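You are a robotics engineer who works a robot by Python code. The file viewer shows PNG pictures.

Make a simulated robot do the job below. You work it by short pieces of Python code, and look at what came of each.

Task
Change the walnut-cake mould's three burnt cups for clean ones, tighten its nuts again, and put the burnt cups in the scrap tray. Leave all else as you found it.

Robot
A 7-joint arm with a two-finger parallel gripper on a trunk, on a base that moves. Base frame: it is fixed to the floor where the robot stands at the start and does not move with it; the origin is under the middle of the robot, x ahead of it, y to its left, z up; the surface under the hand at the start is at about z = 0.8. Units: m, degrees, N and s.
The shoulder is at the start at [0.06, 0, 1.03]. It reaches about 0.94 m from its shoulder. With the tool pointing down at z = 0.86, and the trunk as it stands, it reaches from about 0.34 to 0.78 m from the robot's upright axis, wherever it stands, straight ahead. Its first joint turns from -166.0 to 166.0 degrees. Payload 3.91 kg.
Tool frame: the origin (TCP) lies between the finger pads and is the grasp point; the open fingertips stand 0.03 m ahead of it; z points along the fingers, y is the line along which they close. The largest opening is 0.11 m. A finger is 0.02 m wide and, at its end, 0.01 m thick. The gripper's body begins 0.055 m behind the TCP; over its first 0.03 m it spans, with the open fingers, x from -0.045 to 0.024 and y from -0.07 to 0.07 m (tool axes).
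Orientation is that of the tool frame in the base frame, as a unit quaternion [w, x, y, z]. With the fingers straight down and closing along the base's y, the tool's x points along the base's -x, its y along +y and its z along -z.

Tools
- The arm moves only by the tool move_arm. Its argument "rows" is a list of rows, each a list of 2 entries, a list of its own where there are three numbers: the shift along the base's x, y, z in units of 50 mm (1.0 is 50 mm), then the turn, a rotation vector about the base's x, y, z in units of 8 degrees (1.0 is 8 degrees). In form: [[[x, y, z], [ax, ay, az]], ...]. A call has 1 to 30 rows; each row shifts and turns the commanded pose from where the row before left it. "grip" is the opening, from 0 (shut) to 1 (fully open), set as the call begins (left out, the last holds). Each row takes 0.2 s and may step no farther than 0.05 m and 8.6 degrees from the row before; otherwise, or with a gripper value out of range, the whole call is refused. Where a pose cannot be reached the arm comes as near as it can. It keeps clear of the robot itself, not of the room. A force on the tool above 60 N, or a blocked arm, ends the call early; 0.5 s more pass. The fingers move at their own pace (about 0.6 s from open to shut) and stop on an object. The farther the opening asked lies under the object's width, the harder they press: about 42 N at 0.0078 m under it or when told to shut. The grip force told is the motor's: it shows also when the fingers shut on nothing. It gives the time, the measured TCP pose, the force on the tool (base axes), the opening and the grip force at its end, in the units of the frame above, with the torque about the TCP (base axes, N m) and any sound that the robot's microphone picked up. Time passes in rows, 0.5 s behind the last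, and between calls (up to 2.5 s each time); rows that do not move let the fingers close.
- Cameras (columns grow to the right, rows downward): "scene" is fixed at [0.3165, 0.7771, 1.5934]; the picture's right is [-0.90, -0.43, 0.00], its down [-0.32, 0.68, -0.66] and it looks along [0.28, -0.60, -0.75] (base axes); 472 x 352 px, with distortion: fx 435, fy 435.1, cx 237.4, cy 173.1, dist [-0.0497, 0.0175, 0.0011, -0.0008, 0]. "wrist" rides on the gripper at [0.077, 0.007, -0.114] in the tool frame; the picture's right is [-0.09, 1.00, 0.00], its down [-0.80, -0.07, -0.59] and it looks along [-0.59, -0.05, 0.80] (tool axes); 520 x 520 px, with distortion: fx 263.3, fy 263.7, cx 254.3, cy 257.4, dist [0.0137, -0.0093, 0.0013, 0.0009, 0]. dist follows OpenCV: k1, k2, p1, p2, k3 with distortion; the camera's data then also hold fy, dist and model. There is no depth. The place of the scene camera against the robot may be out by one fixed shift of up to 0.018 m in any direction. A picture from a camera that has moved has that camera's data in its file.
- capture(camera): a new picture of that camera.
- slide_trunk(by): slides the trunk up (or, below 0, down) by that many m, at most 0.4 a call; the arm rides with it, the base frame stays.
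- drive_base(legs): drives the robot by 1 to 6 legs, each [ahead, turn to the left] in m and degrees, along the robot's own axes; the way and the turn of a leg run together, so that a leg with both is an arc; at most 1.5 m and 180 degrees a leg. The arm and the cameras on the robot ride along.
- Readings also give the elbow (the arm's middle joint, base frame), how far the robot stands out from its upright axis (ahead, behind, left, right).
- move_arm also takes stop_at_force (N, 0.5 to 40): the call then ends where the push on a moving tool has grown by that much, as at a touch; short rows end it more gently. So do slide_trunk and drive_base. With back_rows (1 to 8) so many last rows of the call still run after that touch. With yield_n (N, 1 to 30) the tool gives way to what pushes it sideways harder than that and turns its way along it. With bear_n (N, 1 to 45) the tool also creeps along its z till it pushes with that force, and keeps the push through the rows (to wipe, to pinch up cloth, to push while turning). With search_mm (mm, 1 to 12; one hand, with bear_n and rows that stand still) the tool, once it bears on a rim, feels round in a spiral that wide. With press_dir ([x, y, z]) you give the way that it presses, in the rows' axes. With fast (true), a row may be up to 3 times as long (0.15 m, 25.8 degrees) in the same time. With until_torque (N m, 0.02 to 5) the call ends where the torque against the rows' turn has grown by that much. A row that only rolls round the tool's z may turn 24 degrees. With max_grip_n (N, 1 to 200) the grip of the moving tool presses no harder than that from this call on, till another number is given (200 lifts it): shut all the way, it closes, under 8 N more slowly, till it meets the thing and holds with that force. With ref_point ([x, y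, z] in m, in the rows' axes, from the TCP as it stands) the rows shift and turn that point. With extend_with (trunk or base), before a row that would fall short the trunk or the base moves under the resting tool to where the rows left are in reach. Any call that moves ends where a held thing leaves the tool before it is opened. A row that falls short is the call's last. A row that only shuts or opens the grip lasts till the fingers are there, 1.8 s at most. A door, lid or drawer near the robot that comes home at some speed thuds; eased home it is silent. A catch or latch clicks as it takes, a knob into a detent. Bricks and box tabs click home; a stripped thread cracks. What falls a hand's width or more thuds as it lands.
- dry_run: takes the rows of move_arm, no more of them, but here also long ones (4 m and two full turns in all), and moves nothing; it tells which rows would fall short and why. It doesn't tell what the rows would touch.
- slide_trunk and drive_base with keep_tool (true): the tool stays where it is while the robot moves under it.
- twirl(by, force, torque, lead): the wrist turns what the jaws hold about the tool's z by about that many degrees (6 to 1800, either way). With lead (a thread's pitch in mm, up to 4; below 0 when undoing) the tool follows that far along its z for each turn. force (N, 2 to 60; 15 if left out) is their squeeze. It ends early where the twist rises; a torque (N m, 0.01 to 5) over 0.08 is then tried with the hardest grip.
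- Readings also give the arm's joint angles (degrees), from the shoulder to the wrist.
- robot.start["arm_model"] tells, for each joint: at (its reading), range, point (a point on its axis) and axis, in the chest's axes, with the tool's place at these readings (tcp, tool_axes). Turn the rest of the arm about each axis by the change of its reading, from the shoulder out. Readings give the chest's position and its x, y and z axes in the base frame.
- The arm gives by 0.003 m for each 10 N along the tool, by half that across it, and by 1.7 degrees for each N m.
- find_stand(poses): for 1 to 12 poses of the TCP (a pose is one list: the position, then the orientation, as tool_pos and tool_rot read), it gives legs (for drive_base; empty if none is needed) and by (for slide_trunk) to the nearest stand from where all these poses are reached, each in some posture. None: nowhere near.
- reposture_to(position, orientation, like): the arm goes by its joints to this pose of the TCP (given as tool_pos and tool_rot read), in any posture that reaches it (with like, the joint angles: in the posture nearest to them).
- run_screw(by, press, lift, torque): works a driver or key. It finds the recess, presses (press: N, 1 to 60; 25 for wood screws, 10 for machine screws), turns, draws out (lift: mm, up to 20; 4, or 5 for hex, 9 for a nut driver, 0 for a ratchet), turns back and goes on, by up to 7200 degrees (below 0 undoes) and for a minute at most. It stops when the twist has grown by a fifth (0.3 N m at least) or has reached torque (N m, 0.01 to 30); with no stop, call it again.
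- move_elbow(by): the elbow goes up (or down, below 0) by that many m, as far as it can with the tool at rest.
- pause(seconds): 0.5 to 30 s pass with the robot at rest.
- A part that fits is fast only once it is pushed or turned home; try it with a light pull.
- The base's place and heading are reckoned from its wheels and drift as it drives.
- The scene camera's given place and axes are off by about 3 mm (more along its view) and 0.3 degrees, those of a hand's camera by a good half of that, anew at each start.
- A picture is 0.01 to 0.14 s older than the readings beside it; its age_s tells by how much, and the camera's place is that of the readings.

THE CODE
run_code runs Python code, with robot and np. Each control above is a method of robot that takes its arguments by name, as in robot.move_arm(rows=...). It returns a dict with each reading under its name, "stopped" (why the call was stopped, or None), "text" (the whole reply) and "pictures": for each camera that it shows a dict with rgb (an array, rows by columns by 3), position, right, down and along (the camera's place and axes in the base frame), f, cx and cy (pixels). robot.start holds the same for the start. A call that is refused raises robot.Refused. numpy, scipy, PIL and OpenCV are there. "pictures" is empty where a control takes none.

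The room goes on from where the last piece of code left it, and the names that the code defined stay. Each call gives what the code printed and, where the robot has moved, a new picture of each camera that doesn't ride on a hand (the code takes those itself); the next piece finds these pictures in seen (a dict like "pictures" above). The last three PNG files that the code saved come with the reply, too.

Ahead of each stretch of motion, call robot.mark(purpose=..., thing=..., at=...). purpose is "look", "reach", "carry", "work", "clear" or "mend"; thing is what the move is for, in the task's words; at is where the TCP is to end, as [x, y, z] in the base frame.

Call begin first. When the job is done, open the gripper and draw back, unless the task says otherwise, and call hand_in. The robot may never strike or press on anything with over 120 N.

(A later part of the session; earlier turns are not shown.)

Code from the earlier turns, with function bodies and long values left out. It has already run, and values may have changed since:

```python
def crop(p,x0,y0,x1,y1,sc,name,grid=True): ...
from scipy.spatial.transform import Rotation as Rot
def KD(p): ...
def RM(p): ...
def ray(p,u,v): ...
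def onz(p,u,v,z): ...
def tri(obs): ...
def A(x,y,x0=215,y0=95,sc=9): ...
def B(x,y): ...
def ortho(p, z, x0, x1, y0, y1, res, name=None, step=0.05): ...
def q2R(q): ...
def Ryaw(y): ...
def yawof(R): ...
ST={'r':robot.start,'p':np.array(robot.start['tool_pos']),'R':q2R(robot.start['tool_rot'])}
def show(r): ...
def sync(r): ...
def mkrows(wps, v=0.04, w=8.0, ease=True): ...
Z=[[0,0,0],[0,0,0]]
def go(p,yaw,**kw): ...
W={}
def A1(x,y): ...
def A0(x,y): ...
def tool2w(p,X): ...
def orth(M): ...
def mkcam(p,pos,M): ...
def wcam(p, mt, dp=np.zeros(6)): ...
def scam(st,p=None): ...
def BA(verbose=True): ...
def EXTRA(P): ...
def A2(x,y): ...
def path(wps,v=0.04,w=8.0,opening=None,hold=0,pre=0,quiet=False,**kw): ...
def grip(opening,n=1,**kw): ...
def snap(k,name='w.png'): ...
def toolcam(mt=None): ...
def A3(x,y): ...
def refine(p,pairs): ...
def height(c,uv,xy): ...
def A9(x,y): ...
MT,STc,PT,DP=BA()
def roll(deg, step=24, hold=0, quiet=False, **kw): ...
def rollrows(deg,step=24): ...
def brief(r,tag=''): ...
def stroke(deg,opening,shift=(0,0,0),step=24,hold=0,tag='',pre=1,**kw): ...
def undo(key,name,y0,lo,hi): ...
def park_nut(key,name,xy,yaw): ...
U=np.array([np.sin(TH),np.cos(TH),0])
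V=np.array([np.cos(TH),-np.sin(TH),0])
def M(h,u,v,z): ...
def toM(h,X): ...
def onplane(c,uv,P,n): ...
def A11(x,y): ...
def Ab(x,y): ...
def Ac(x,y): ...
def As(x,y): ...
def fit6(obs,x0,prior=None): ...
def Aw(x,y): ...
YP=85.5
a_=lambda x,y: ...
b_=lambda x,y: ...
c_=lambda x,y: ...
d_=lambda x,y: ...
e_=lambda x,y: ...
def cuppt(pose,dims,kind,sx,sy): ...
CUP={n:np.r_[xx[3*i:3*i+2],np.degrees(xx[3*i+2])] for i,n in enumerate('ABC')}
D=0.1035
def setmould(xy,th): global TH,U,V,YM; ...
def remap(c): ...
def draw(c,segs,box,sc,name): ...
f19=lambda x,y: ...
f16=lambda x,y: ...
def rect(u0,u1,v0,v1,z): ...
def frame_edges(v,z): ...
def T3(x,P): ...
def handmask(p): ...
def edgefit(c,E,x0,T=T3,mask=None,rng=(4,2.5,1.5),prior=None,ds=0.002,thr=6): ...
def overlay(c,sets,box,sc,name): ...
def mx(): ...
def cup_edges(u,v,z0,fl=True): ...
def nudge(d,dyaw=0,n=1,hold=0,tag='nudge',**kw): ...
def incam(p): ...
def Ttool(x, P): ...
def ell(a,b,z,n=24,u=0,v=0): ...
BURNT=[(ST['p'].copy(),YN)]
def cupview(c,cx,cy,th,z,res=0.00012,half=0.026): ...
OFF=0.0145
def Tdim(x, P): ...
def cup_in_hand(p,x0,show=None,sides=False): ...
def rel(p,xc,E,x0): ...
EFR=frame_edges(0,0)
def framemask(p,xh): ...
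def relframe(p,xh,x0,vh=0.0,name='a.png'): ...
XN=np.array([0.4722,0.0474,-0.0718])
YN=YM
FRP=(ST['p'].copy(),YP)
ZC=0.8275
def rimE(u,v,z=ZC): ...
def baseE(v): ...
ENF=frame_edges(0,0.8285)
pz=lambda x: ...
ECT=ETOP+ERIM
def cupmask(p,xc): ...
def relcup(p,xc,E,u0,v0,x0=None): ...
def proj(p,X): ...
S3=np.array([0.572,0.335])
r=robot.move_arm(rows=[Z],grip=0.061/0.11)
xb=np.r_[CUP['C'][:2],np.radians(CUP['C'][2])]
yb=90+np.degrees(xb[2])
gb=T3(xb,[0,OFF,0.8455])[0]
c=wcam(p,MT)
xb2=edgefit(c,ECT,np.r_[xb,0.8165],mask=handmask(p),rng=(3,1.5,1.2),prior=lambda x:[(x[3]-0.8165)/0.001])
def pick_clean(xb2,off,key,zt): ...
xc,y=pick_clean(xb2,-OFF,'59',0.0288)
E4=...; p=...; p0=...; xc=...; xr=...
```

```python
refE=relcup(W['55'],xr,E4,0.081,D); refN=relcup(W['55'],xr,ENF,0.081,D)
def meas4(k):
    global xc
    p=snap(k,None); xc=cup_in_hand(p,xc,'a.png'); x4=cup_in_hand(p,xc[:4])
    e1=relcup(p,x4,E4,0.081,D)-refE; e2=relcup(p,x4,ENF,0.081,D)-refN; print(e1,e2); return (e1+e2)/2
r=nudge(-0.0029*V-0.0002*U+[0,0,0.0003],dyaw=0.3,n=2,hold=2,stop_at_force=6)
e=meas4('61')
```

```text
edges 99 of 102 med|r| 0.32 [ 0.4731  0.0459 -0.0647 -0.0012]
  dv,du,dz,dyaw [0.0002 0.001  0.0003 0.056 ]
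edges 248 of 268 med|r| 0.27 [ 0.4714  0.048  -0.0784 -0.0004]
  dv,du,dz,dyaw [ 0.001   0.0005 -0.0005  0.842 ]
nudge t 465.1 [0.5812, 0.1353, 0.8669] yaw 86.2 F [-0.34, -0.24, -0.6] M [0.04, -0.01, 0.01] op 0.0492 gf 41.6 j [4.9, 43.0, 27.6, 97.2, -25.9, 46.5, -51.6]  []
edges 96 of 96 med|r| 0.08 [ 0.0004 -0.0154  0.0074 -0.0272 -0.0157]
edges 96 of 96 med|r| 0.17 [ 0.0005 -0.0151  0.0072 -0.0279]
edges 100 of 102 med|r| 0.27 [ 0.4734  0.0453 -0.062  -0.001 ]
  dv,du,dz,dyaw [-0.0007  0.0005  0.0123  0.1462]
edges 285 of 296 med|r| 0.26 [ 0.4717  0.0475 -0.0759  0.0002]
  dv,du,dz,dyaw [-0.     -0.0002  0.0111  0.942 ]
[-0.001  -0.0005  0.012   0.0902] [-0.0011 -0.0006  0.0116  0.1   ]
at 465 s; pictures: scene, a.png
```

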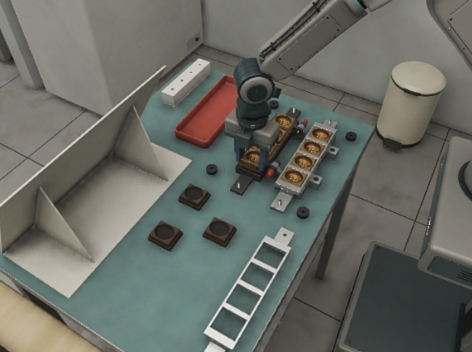

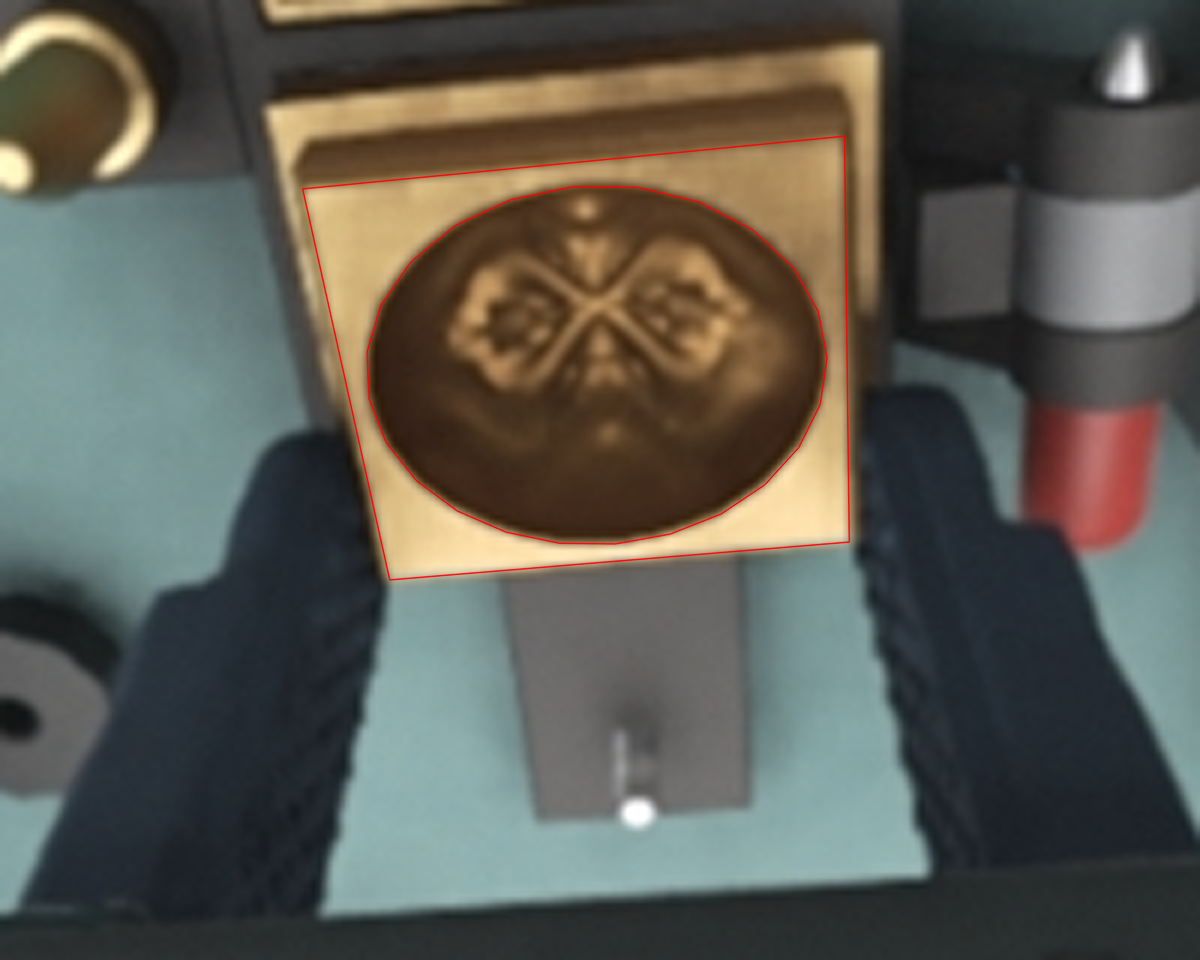

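```python
r=nudge(0.0003*V+0.0002*U+[0,0,-0.0018],n=1,hold=1,stop_at_force=4)
e=meas4('62')
if r['stopped'] is None and np.abs(e[:2]).max()<0.0007:
    r=nudge([0,0,-0.013],n=7,stop_at_force=5,tag='down'); e=meas4('63')
```

```text
nudge t 465.7 [0.5822, 0.1358, 0.866] yaw 86.0 F [0.7, 0.2, 0.2] M [0.01, -0.02, 0.0] op 0.0492 gf 42.3 j [4.8, 43.1, 27.5, 97.1, -26.0, 46.4, -51.5]  []
edges 96 of 96 med|r| 0.08 [ 0.0004 -0.0154  0.0075 -0.0273 -0.0136]
edges 96 of 96 med|r| 0.13 [ 0.0005 -0.0151  0.0076 -0.0279]
edges 96 of 102 med|r| 0.32 [ 0.4727  0.0468 -0.0705 -0.0002]
  dv,du,dz,dyaw [-0.0006  0.0006  0.0107  0.5851]
edges 278 of 291 med|r| 0.23 [ 0.4713  0.0482 -0.0771  0.0005]
  dv,du,dz,dyaw [ 0.0004 -0.0001  0.01    0.968 ]
[-0.0008 -0.0004  0.0105  0.5291] [-0.0006 -0.0005  0.0105  0.126 ]
at 466 s; pictures: scene, a.png
```

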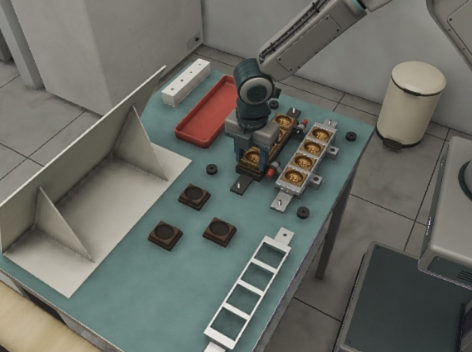

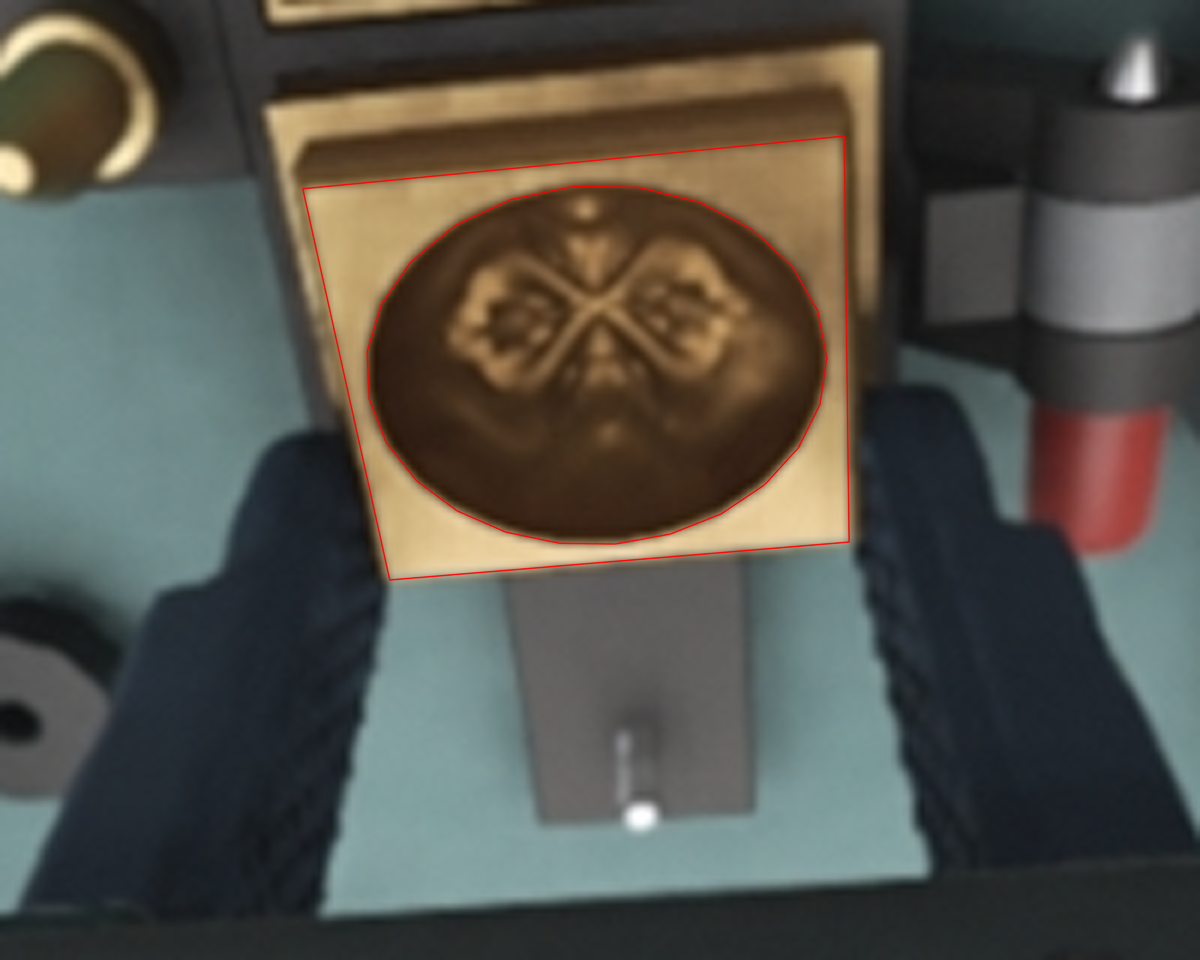

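```python
d=0.0006*V+0.0004*U
rows=[[list(map(float,d/0.05)),[0,0,-0.2/8]]]+[[[0,0,-0.002/0.05],[0,0,0]]]*7
r=robot.move_arm(rows=rows,stop_at_force=5); sync(r); brief(r,'down'); e=meas4('63')
```

```text
down t 467.0 [0.5821, 0.1358, 0.866] yaw 86.0 F [1.6, -1.4, -0.1] M [-0.01, -0.01, 0.01] op 0.0492 gf 41.6 j [4.8, 43.0, 27.5, 97.2, -26.0, 46.2, -51.4] stopped in row 4: the force on the tool changed by as much as was asked; the commanded pose now lies on the row's line, as far along as the tool got []
edges 96 of 96 med|r| 0.08 [ 0.0004 -0.0154  0.0062 -0.0273 -0.0154]
edges 96 of 96 med|r| 0.16 [ 0.0005 -0.0151  0.0062 -0.0279]
edges 96 of 102 med|r| 0.33 [ 0.4735  0.0462 -0.0657 -0.0008]
  dv,du,dz,dyaw [-0.0005  0.0006  0.0113  0.1684]
edges 279 of 288 med|r| 0.27 [ 0.4718  0.0481 -0.0773  0.0003]
  dv,du,dz,dyaw [0.0004 0.     0.0102 0.8353]
[-0.0007 -0.0003  0.011   0.1124] [-0.0006 -0.0005  0.0107 -0.0067]
at 467 s; pictures: scene, a.png
```

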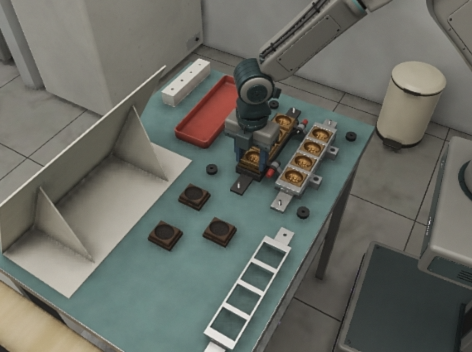

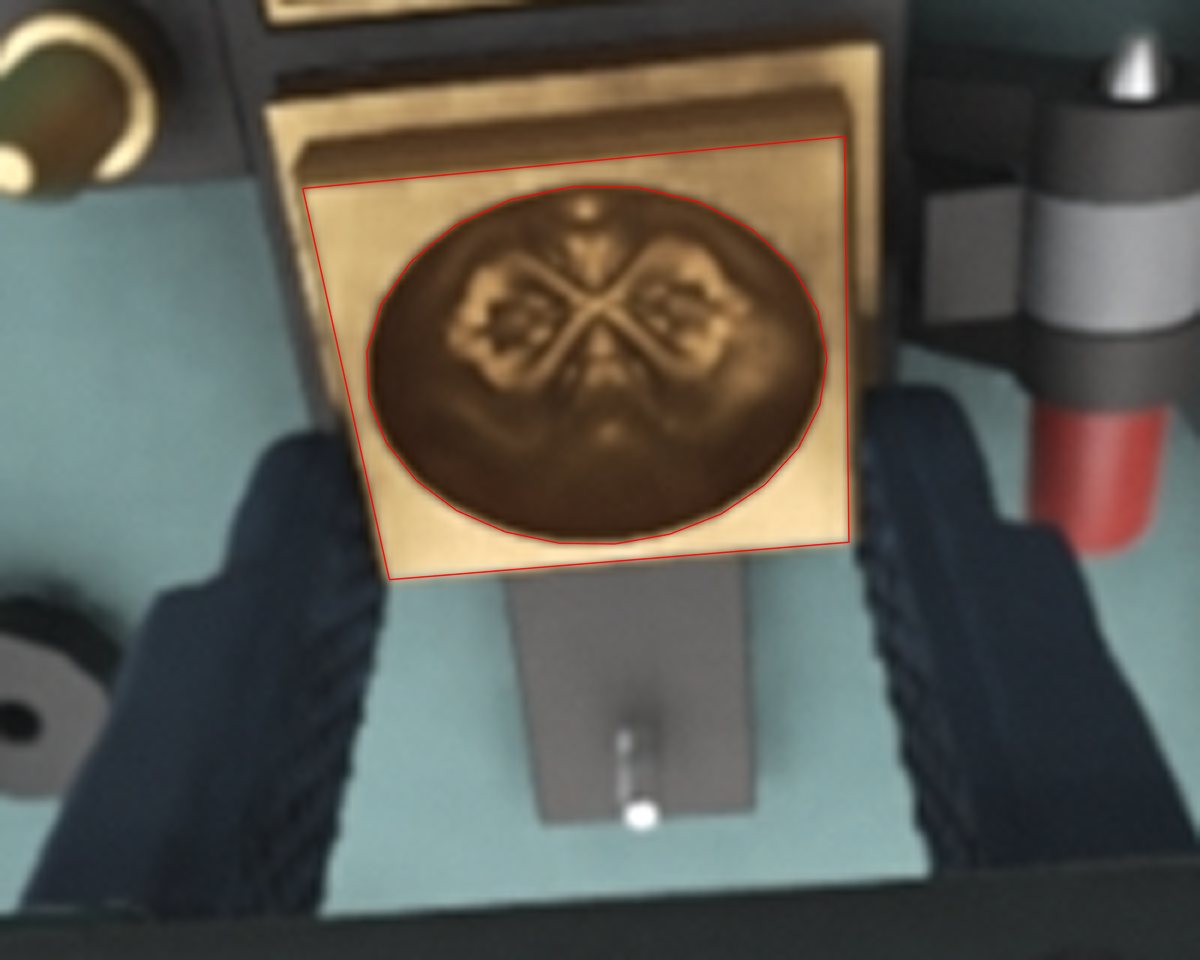

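```python
def enh(p,g=0.5):
    q=dict(p); q['rgb']=np.clip((p['rgb']/255.)**g*330-40,0,255).astype('u1'); return q
crop(enh(W['63']),175,110,335,250,8,'a.png'); crop(enh(W['55']),175,110,335,250,8,'b.png')
crop(seen['scene'],225,125,295,195,14,'c.png')
```

```text
at 467 s; pictures: a.png, b.png, c.png
```

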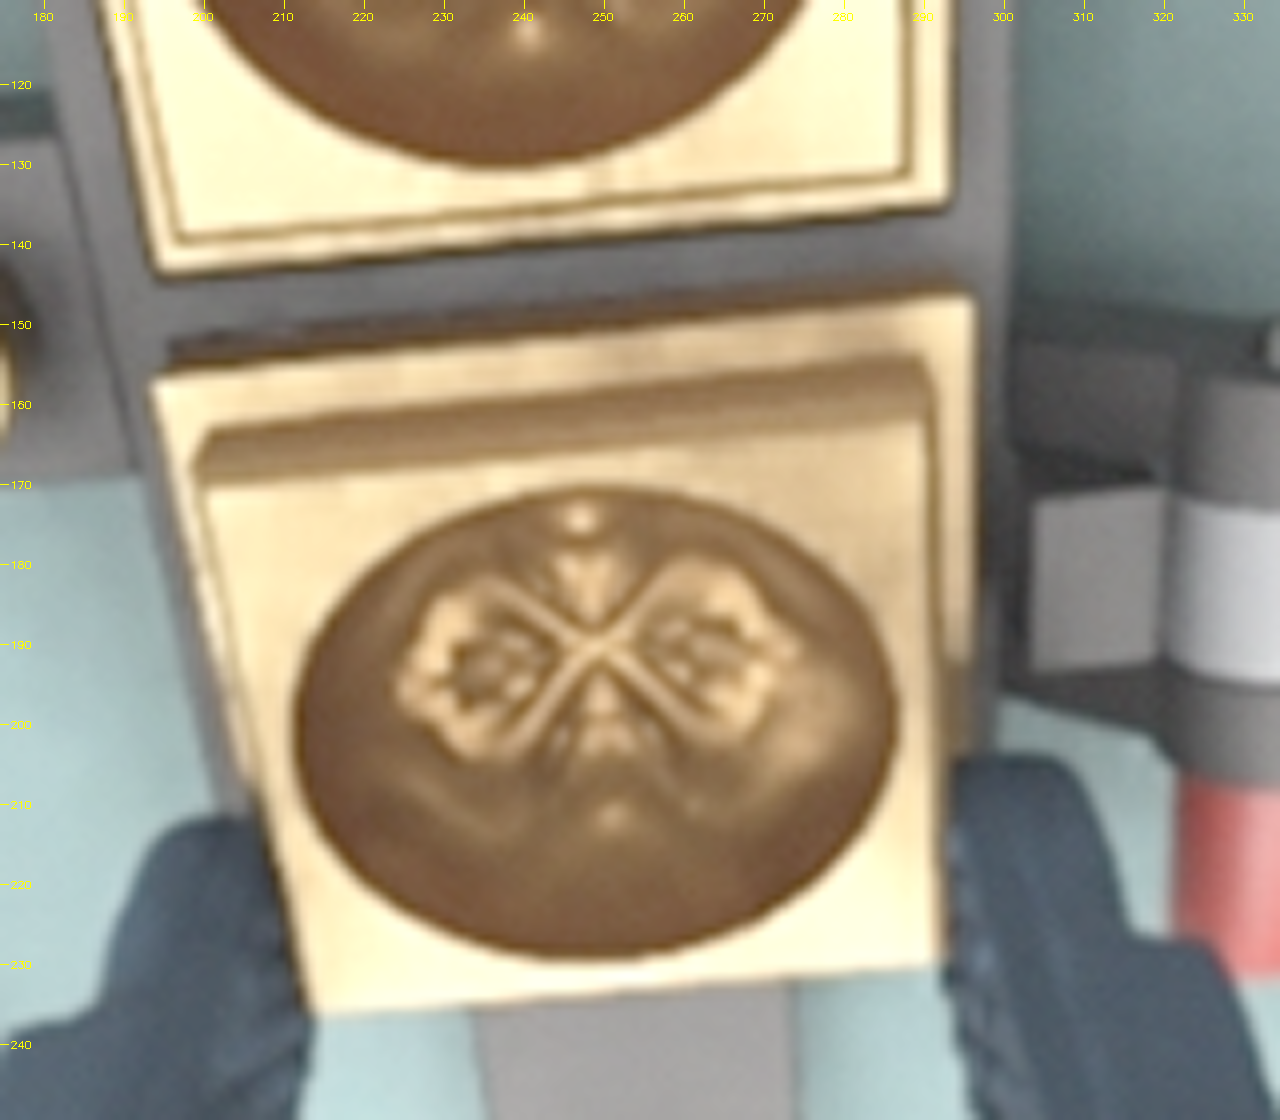

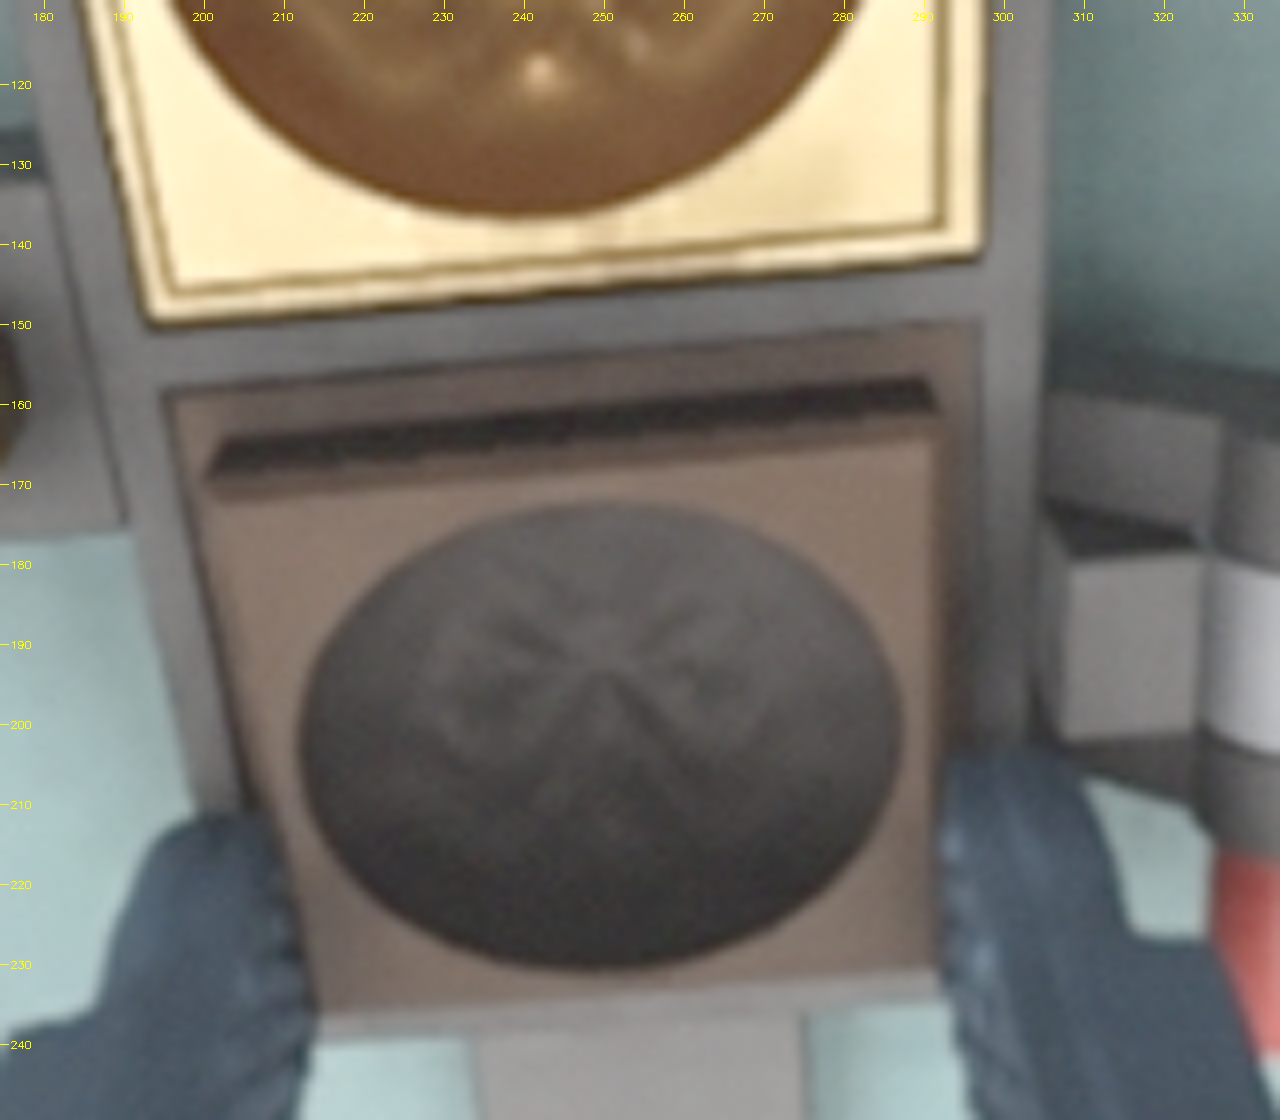

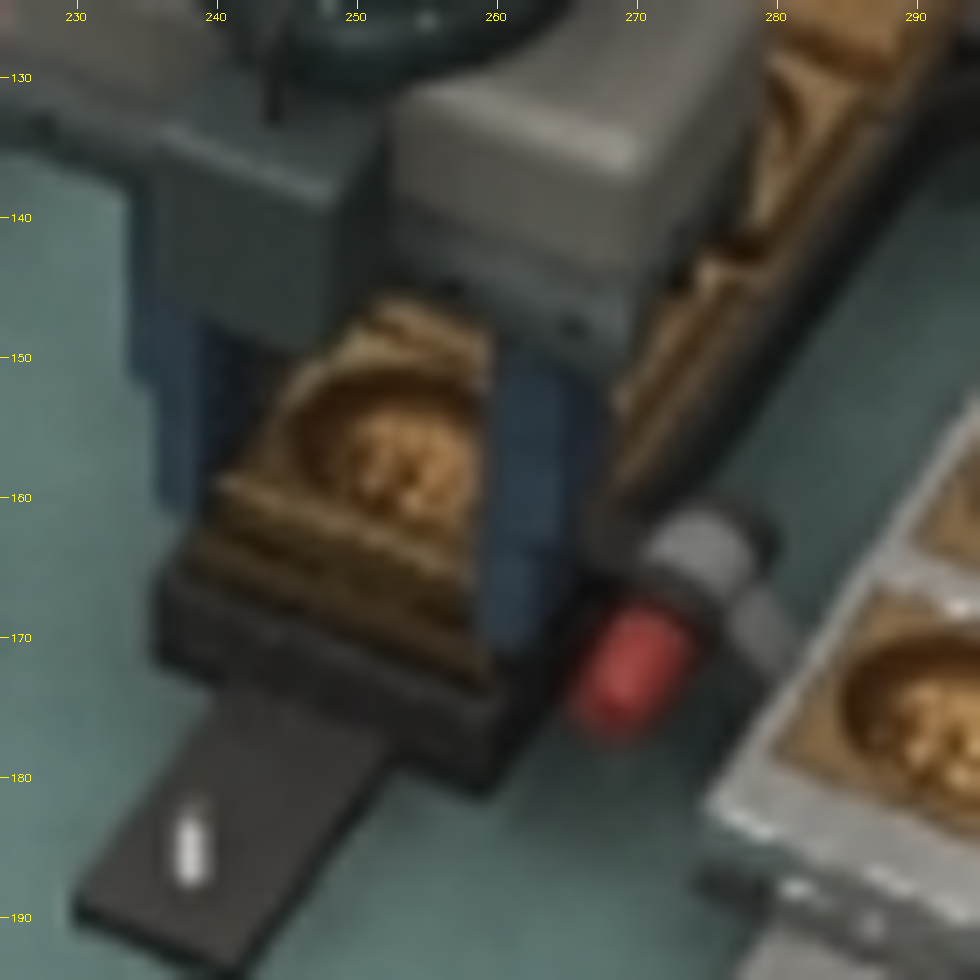

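```python
r=nudge(0.0005*V+[0,0,0.0008],hold=2)
e=meas4('64')
if np.abs(e[:2]).max()<0.00055:
    r=nudge([0,0,-0.014],n=7,stop_at_force=5,tag='down'); e=meas4('65')
```

```text
nudge t 467.7 [0.5811, 0.1369, 0.8657] yaw 86.0 F [0.46, -0.23, -0.76] M [0.02, -0.02, 0.01] op 0.0492 gf 42.0 j [4.7, 43.0, 27.5, 97.2, -25.9, 46.3, -51.4]  []
edges 96 of 96 med|r| 0.08 [ 0.0004 -0.0154  0.0076 -0.0273 -0.0143]
edges 96 of 96 med|r| 0.16 [ 0.0005 -0.0152  0.007  -0.0279]
edges 100 of 102 med|r| 0.30 [ 0.473   0.0456 -0.0618 -0.0016]
  dv,du,dz,dyaw [-0.0007  0.0017  0.0119  0.0489]
edges 268 of 281 med|r| 0.24 [ 0.4712  0.048  -0.0767 -0.0005]
  dv,du,dz,dyaw [0.     0.001  0.0108 0.9006]
[-0.0009  0.0008  0.0116 -0.0071] [-0.001   0.0005  0.0113  0.0586]
at 468 s; pictures: scene, a.png
```

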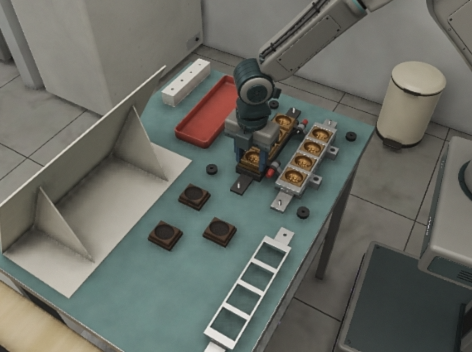

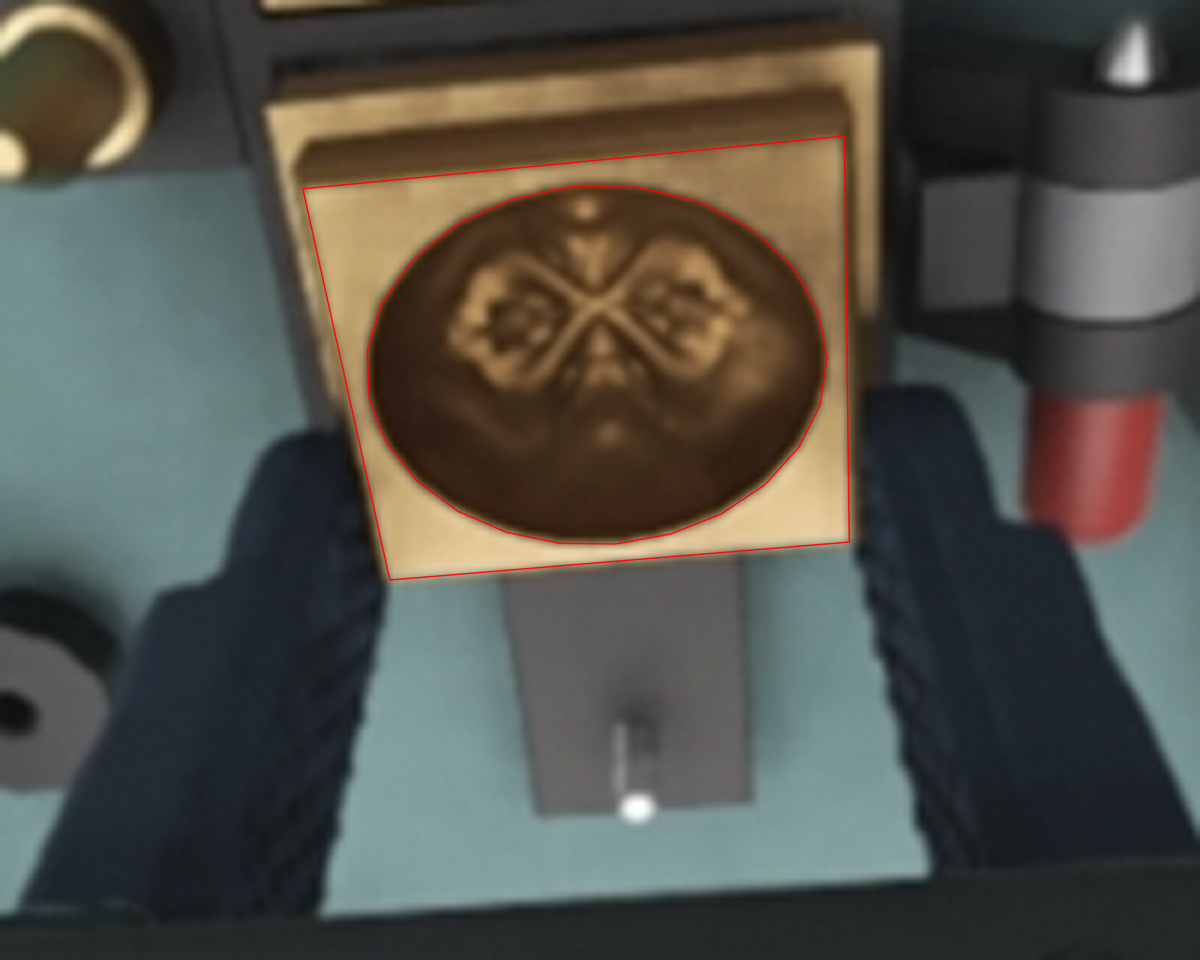

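```python
for it in range(3):
    r=nudge(-e[0]*0.85*V-e[1]*0.7*U,hold=1)
    e=meas4('64')
    if np.abs(e[:2]).max()<0.00045:
        r=nudge([0,0,-0.014],n=7,stop_at_force=5,tag='down'); e=meas4('65'); break
```

```text
nudge t 468.2 [0.5811, 0.1369, 0.8657] yaw 86.0 F [-0.1, 0.3, -1.1] M [0.0, 0.01, 0.02] op 0.0492 gf 41.7 j [4.7, 43.0, 27.5, 97.2, -25.9, 46.3, -51.4]  []
edges 96 of 96 med|r| 0.08 [ 0.0004 -0.0154  0.0059 -0.0273 -0.0154]
edges 96 of 96 med|r| 0.16 [ 0.0005 -0.0151  0.0063 -0.0279]
edges 100 of 102 med|r| 0.27 [ 0.473   0.0456 -0.0623 -0.0016]
  dv,du,dz,dyaw [-0.0007  0.0018  0.0118  0.0297]
edges 265 of 279 med|r| 0.22 [ 0.4712  0.048  -0.0768 -0.0006]
  dv,du,dz,dyaw [0.     0.0011 0.0108 0.859 ]
[-0.001   0.0008  0.0116 -0.0263] [-0.001   0.0006  0.0113  0.0171]
nudge t 469.0 [0.5814, 0.1362, 0.8651] yaw 86.0 F [-0.1, 0.1, -1.3] M [0.0, 0.01, 0.03] op 0.0492 gf 41.5 j [4.9, 43.1, 27.5, 97.1, -25.9, 46.3, -51.6]  []
edges 96 of 96 med|r| 0.07 [ 0.0004 -0.0154  0.0065 -0.0274 -0.014 ]
edges 96 of 96 med|r| 0.15 [ 0.0005 -0.0151  0.0069 -0.0279]
edges 96 of 102 med|r| 0.33 [ 0.4727  0.0456 -0.0644 -0.0009]
  dv,du,dz,dyaw [0.0002 0.0001 0.0117 0.1797]
edges 277 of 291 med|r| 0.26 [ 0.471   0.0475 -0.0762  0.0004]
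  dv,du,dz,dyaw [ 0.001  -0.0005  0.0104  0.8536]
[-0.     -0.0009  0.0114  0.1237] [ 0.     -0.001   0.0109  0.0117]
nudge t 469.4 [0.5806, 0.1351, 0.8657] yaw 86.0 F [0.3, 0.8, -1.0] M [0.02, -0.01, -0.03] op 0.0492 gf 41.7 j [4.9, 43.0, 27.5, 97.2, -25.9, 46.2, -51.5]  []
edges 96 of 96 med|r| 0.09 [ 0.0004 -0.0154  0.0075 -0.0273 -0.0138]
edges 96 of 96 med|r| 0.13 [ 0.0005 -0.0152  0.0076 -0.0279]
edges 93 of 102 med|r| 0.35 [ 0.4721  0.0454 -0.0659 -0.001 ]
  dv,du,dz,dyaw [-0.0005  0.0002  0.0115  0.2887]
edges 277 of 293 med|r| 0.24 [ 0.4705  0.0472 -0.0766  0.0002]
  dv,du,dz,dyaw [ 0.0004 -0.0004  0.0103  0.8969]
[-0.0007 -0.0008  0.0112  0.2327] [-0.0006 -0.0009  0.0108  0.0549]
at 469 s; pictures: scene, a.png
```

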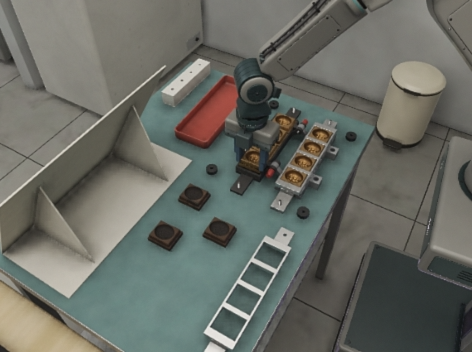

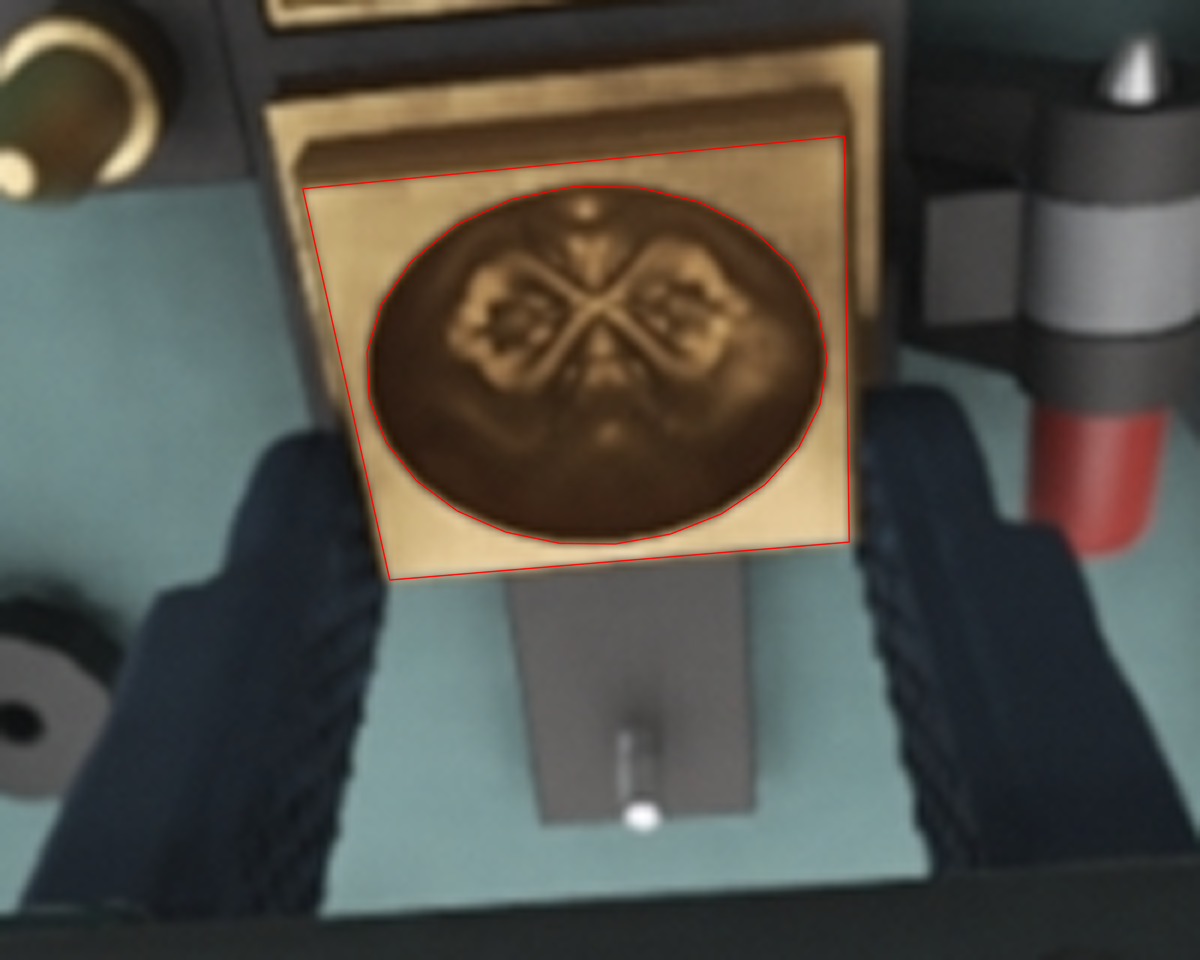

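```python
c=wcam(W['64'],MT); ST['p']=c['tp'].copy(); ST['R']=c['tR']
K=tool2w(c,Ttool(xc,[0.0286,0.0247,-0.0195]))[0]
Rt=Rot.from_rotvec(-V*np.radians(2.8)+U*np.radians(3.0)); print(Rt.apply(0.01*U),Rt.apply(0.01*V))
pA,RA=ST['p'].copy(),ST['R']
def posed(f,d): 
    Rr=Rot.from_rotvec(Rt.as_rotvec()*f); return (K+Rr.apply(pA-K)+d,Rr*RA)
d1=-0.001*U-0.001*V; dz=np.array([0,0,-0.0026])
r=path([posed(1,d1),posed(1,d1+dz)],v=0.002,w=2.5,stop_at_force=3.5,quiet=True); brief(r,'tip')
dz=ST['p']-posed(1,d1)[0]; dz[:2]=0; print(dz)
r=nudge(0.0032*U+0.003*V,n=3,hold=2,stop_at_force=6,tag='lean')
p=snap('66',None); crop(enh(p),175,110,335,250,8,'a.png')
```

```text
[ 0.0007  0.01   -0.0005] [ 0.01   -0.0007 -0.0005]
tip t 470.7 [0.5834, 0.1379, 0.8646] yaw 86.1 F [0.5, 0.5, -1.0] M [0.07, -0.03, 0.01] op 0.0492 gf 42.0 j [3.1, 44.6, 26.8, 93.8, -25.9, 51.6, -51.3]  []
[ 0.      0.     -0.0028]
lean t 471.8 [0.5843, 0.1397, 0.8652] yaw 85.9 F [-1.88, -2.73, 0.19] M [-0.11, 0.06, -0.1] op 0.0492 gf 41.3 j [2.6, 45.1, 26.6, 92.9, -26.0, 52.4, -51.0]  []
at 472 s; pictures: scene, a.png
```

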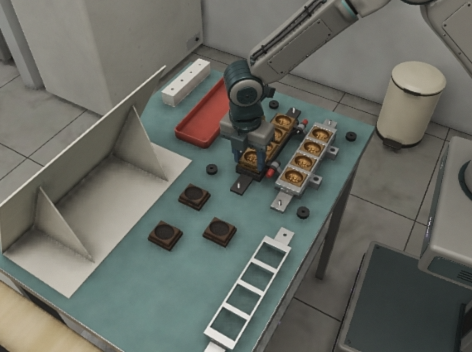

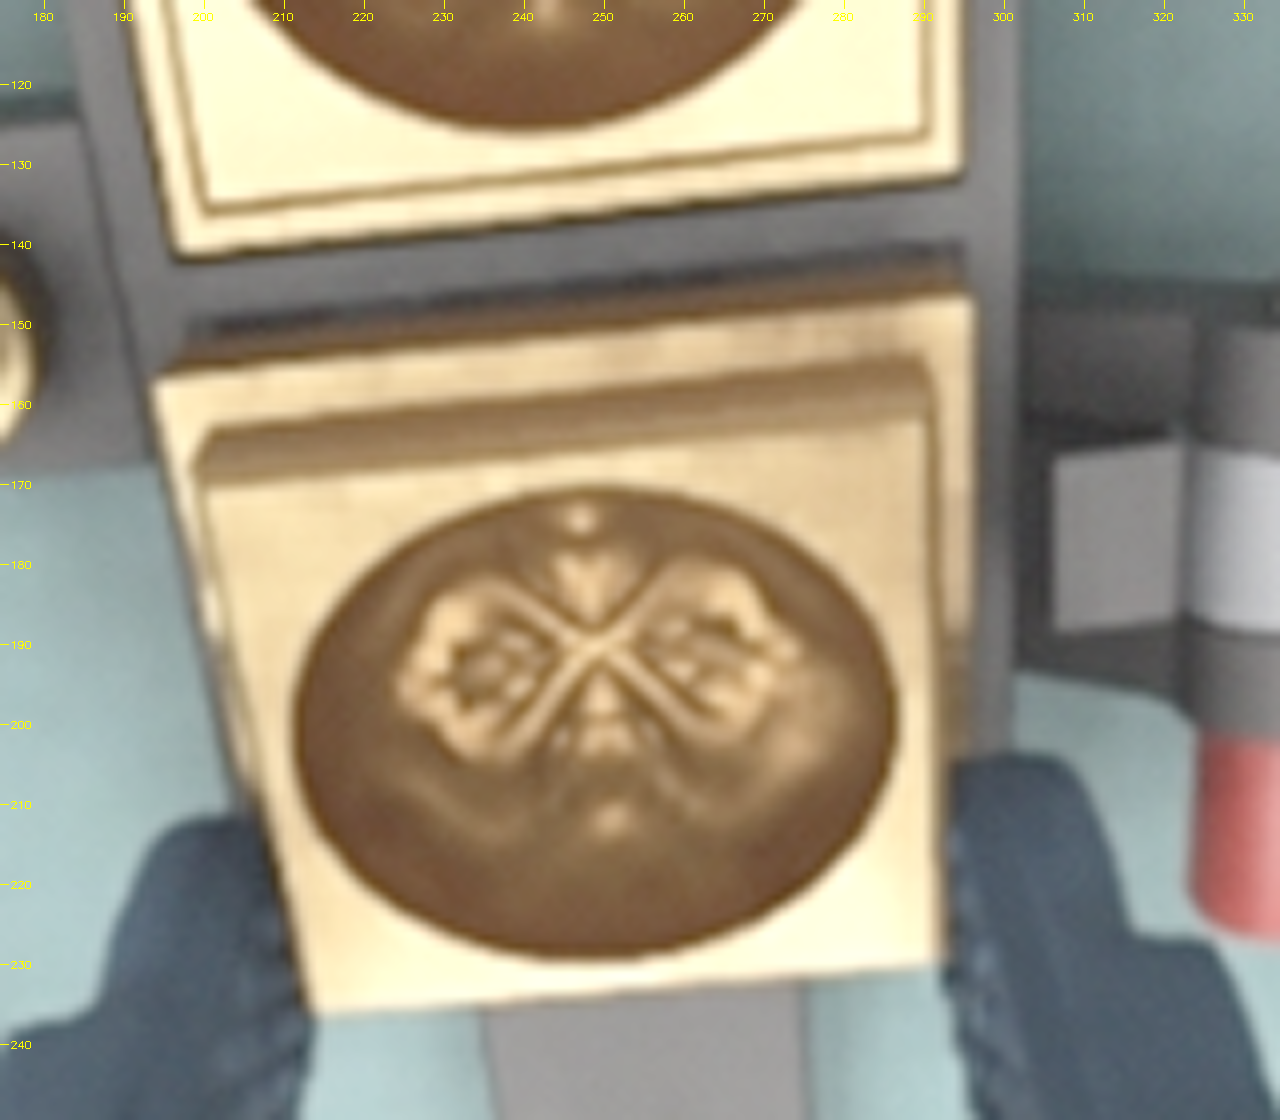

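```python
dd=ST['p']-posed(1,np.zeros(3))[0]
r=path([posed(0,dd+[0,0,-0.0005])],v=0.002,w=1.4,stop_at_force=6,quiet=True); brief(r,'level')
if r['stopped'] is None:
    r=nudge(-0.0007*U-0.0005*V+[0,0,-0.0105],n=6,stop_at_force=5,tag='down')
e=meas4('67')
```

```text
level t 472.9 [0.5825, 0.1372, 0.8633] yaw 85.5 F [-3.2, -3.2, -1.4] M [-0.14, 0.12, -0.19] op 0.0492 gf 41.5 j [4.1, 43.8, 27.0, 96.1, -25.9, 47.1, -50.9]  []
down t 474.7 [0.5823, 0.1378, 0.8545] yaw 85.4 F [-2.0, -1.9, 0.6] M [-0.08, 0.0, -0.06] op 0.0492 gf 41.9 j [3.7, 44.3, 26.4, 96.7, -26.6, 45.6, -50.3] stopped in row 6: the force on the tool changed by as much as was asked; the commanded pose now lies on the row's line, as far along as the tool got []
edges 96 of 96 med|r| 0.09 [ 0.0004 -0.0154  0.0054 -0.0272 -0.0153]
edges 96 of 96 med|r| 0.17 [ 0.0005 -0.0152  0.006  -0.0279]
edges 100 of 102 med|r| 0.31 [ 0.4721  0.0465 -0.0675 -0.0007]
  dv,du,dz,dyaw [ 0.0008  0.0017  0.0005 -0.389 ]
edges 225 of 246 med|r| 0.22 [ 0.4702  0.0487 -0.0785 -0.0001]
  dv,du,dz,dyaw [ 0.0019  0.0009 -0.0002  0.2404]
[ 0.0005  0.0008  0.0002 -0.445 ] [ 0.0009  0.0004  0.0004 -0.6016]
at 475 s; pictures: scene, a.png
```

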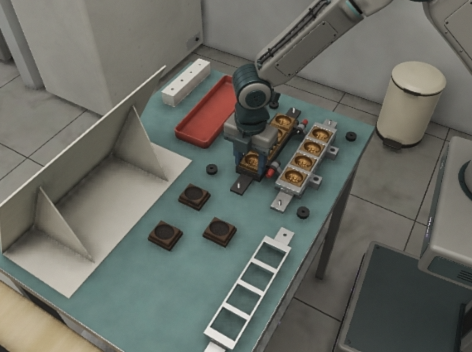

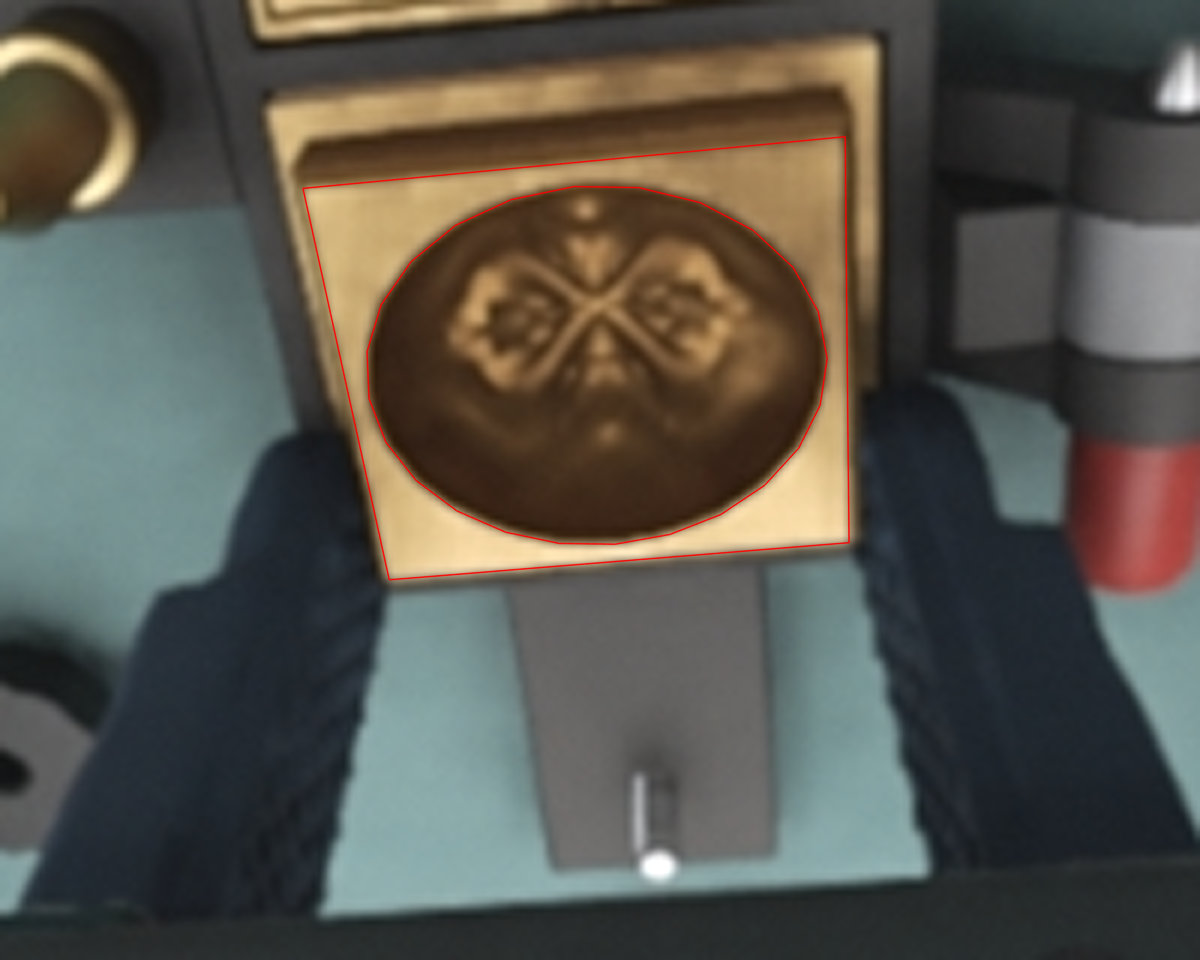

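```python
robot.mark(purpose='clear',thing='third clean cup',at=list(M('F',0.096,0,0.88)))
r=robot.move_arm(rows=[[list(map(float,(-0.0008*V-0.0005*U)/0.05)),[0,0,0]],Z],grip=0.0545/0.11); sync(r); brief(r,'open')
p0=ST['p'].copy()
r=go(p0+[0,0,0.024],YN,v=0.012,quiet=True); brief(r,'up')
p=snap('68',None); c=wcam(p,MT); mk=handmask(p)
for u in (0.027,0.081):
    xx_=edgefit(c,rimE(u,D),np.r_[XN,0],mask=mk,rng=(3,2,1.2),thr=3,prior=lambda x:[(x[2]-XN[2])/0.001]); print(u,T3(xx_,[D,u,ZC]),M('F',u,0,ZC))
crop(p,150,0,380,290,4,'a.png')
robot.mark(purpose='reach',thing='far retaining frame',at=[*FRP[0][:2],0.847])
path([(p0+[-0.01,0.04,0.04],YN),([0.467,0.39,0.89],YP),([*FRP[0][:2],0.872],YP)],v=0.048,opening=0.074)
p=snap('69',None); c=wcam(p,MT)
xp=edgefit(c,EFR,[*FRP[0][:2],np.radians(YP-90),0.8215],mask=handmask(p),rng=(6,3,1.5))
overlay(c,[(EFR,xp,T3,(255,0,0))],(100,0,400,300),3,'b.png')
```

```text
open t 475.6 [0.5833, 0.1387, 0.855] yaw 86.0 F [-0.3, -0.8, 0.6] M [0.0, 0.03, 0.0] op 0.0546 gf 0.0 j [4.2, 44.1, 26.9, 97.2, -26.4, 44.9, -50.9]  []
up t 476.8 [0.5819, 0.1366, 0.8811] yaw 86.0 F [0.0, -0.1, -0.3] M [0.02, 0.01, 0.02] op 0.0546 gf 0.1 j [5.1, 41.9, 28.0, 96.6, -25.0, 48.1, -52.1]  []
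edges 48 of 48 med|r| 0.05 [ 0.4714  0.0464 -0.0718 -0.0002]
0.027 [[0.5766 0.0659 0.8273]] [0.5774 0.0669 0.8275]
edges 48 of 48 med|r| 0.06 [ 0.472   0.0479 -0.0718 -0.0007]
0.081 [[0.5811 0.1213 0.8268]] [0.5812 0.1208 0.8275]
t 479.1 pos [0.4583, 0.4209, 0.8697] yaw 85.4 z-axis [ 0.0053 -0.0087 -0.9999] F [0.0, -0.7, -1.2] M [-0.01, -0.02, 0.0] open 0.0745 gf 0.0 stop None
    joint angles: [-29.6, 47.4, 26.4, 86.9, -25.3, 51.7, -20.9]
    joints allow a turn about the tool's z of: [250.0, -170.0]
edges 505 of 505 med|r| 0.25 [ 0.455   0.4168 -0.0846  0.8204]
at 479 s; pictures: scene, a.png, b.png
```

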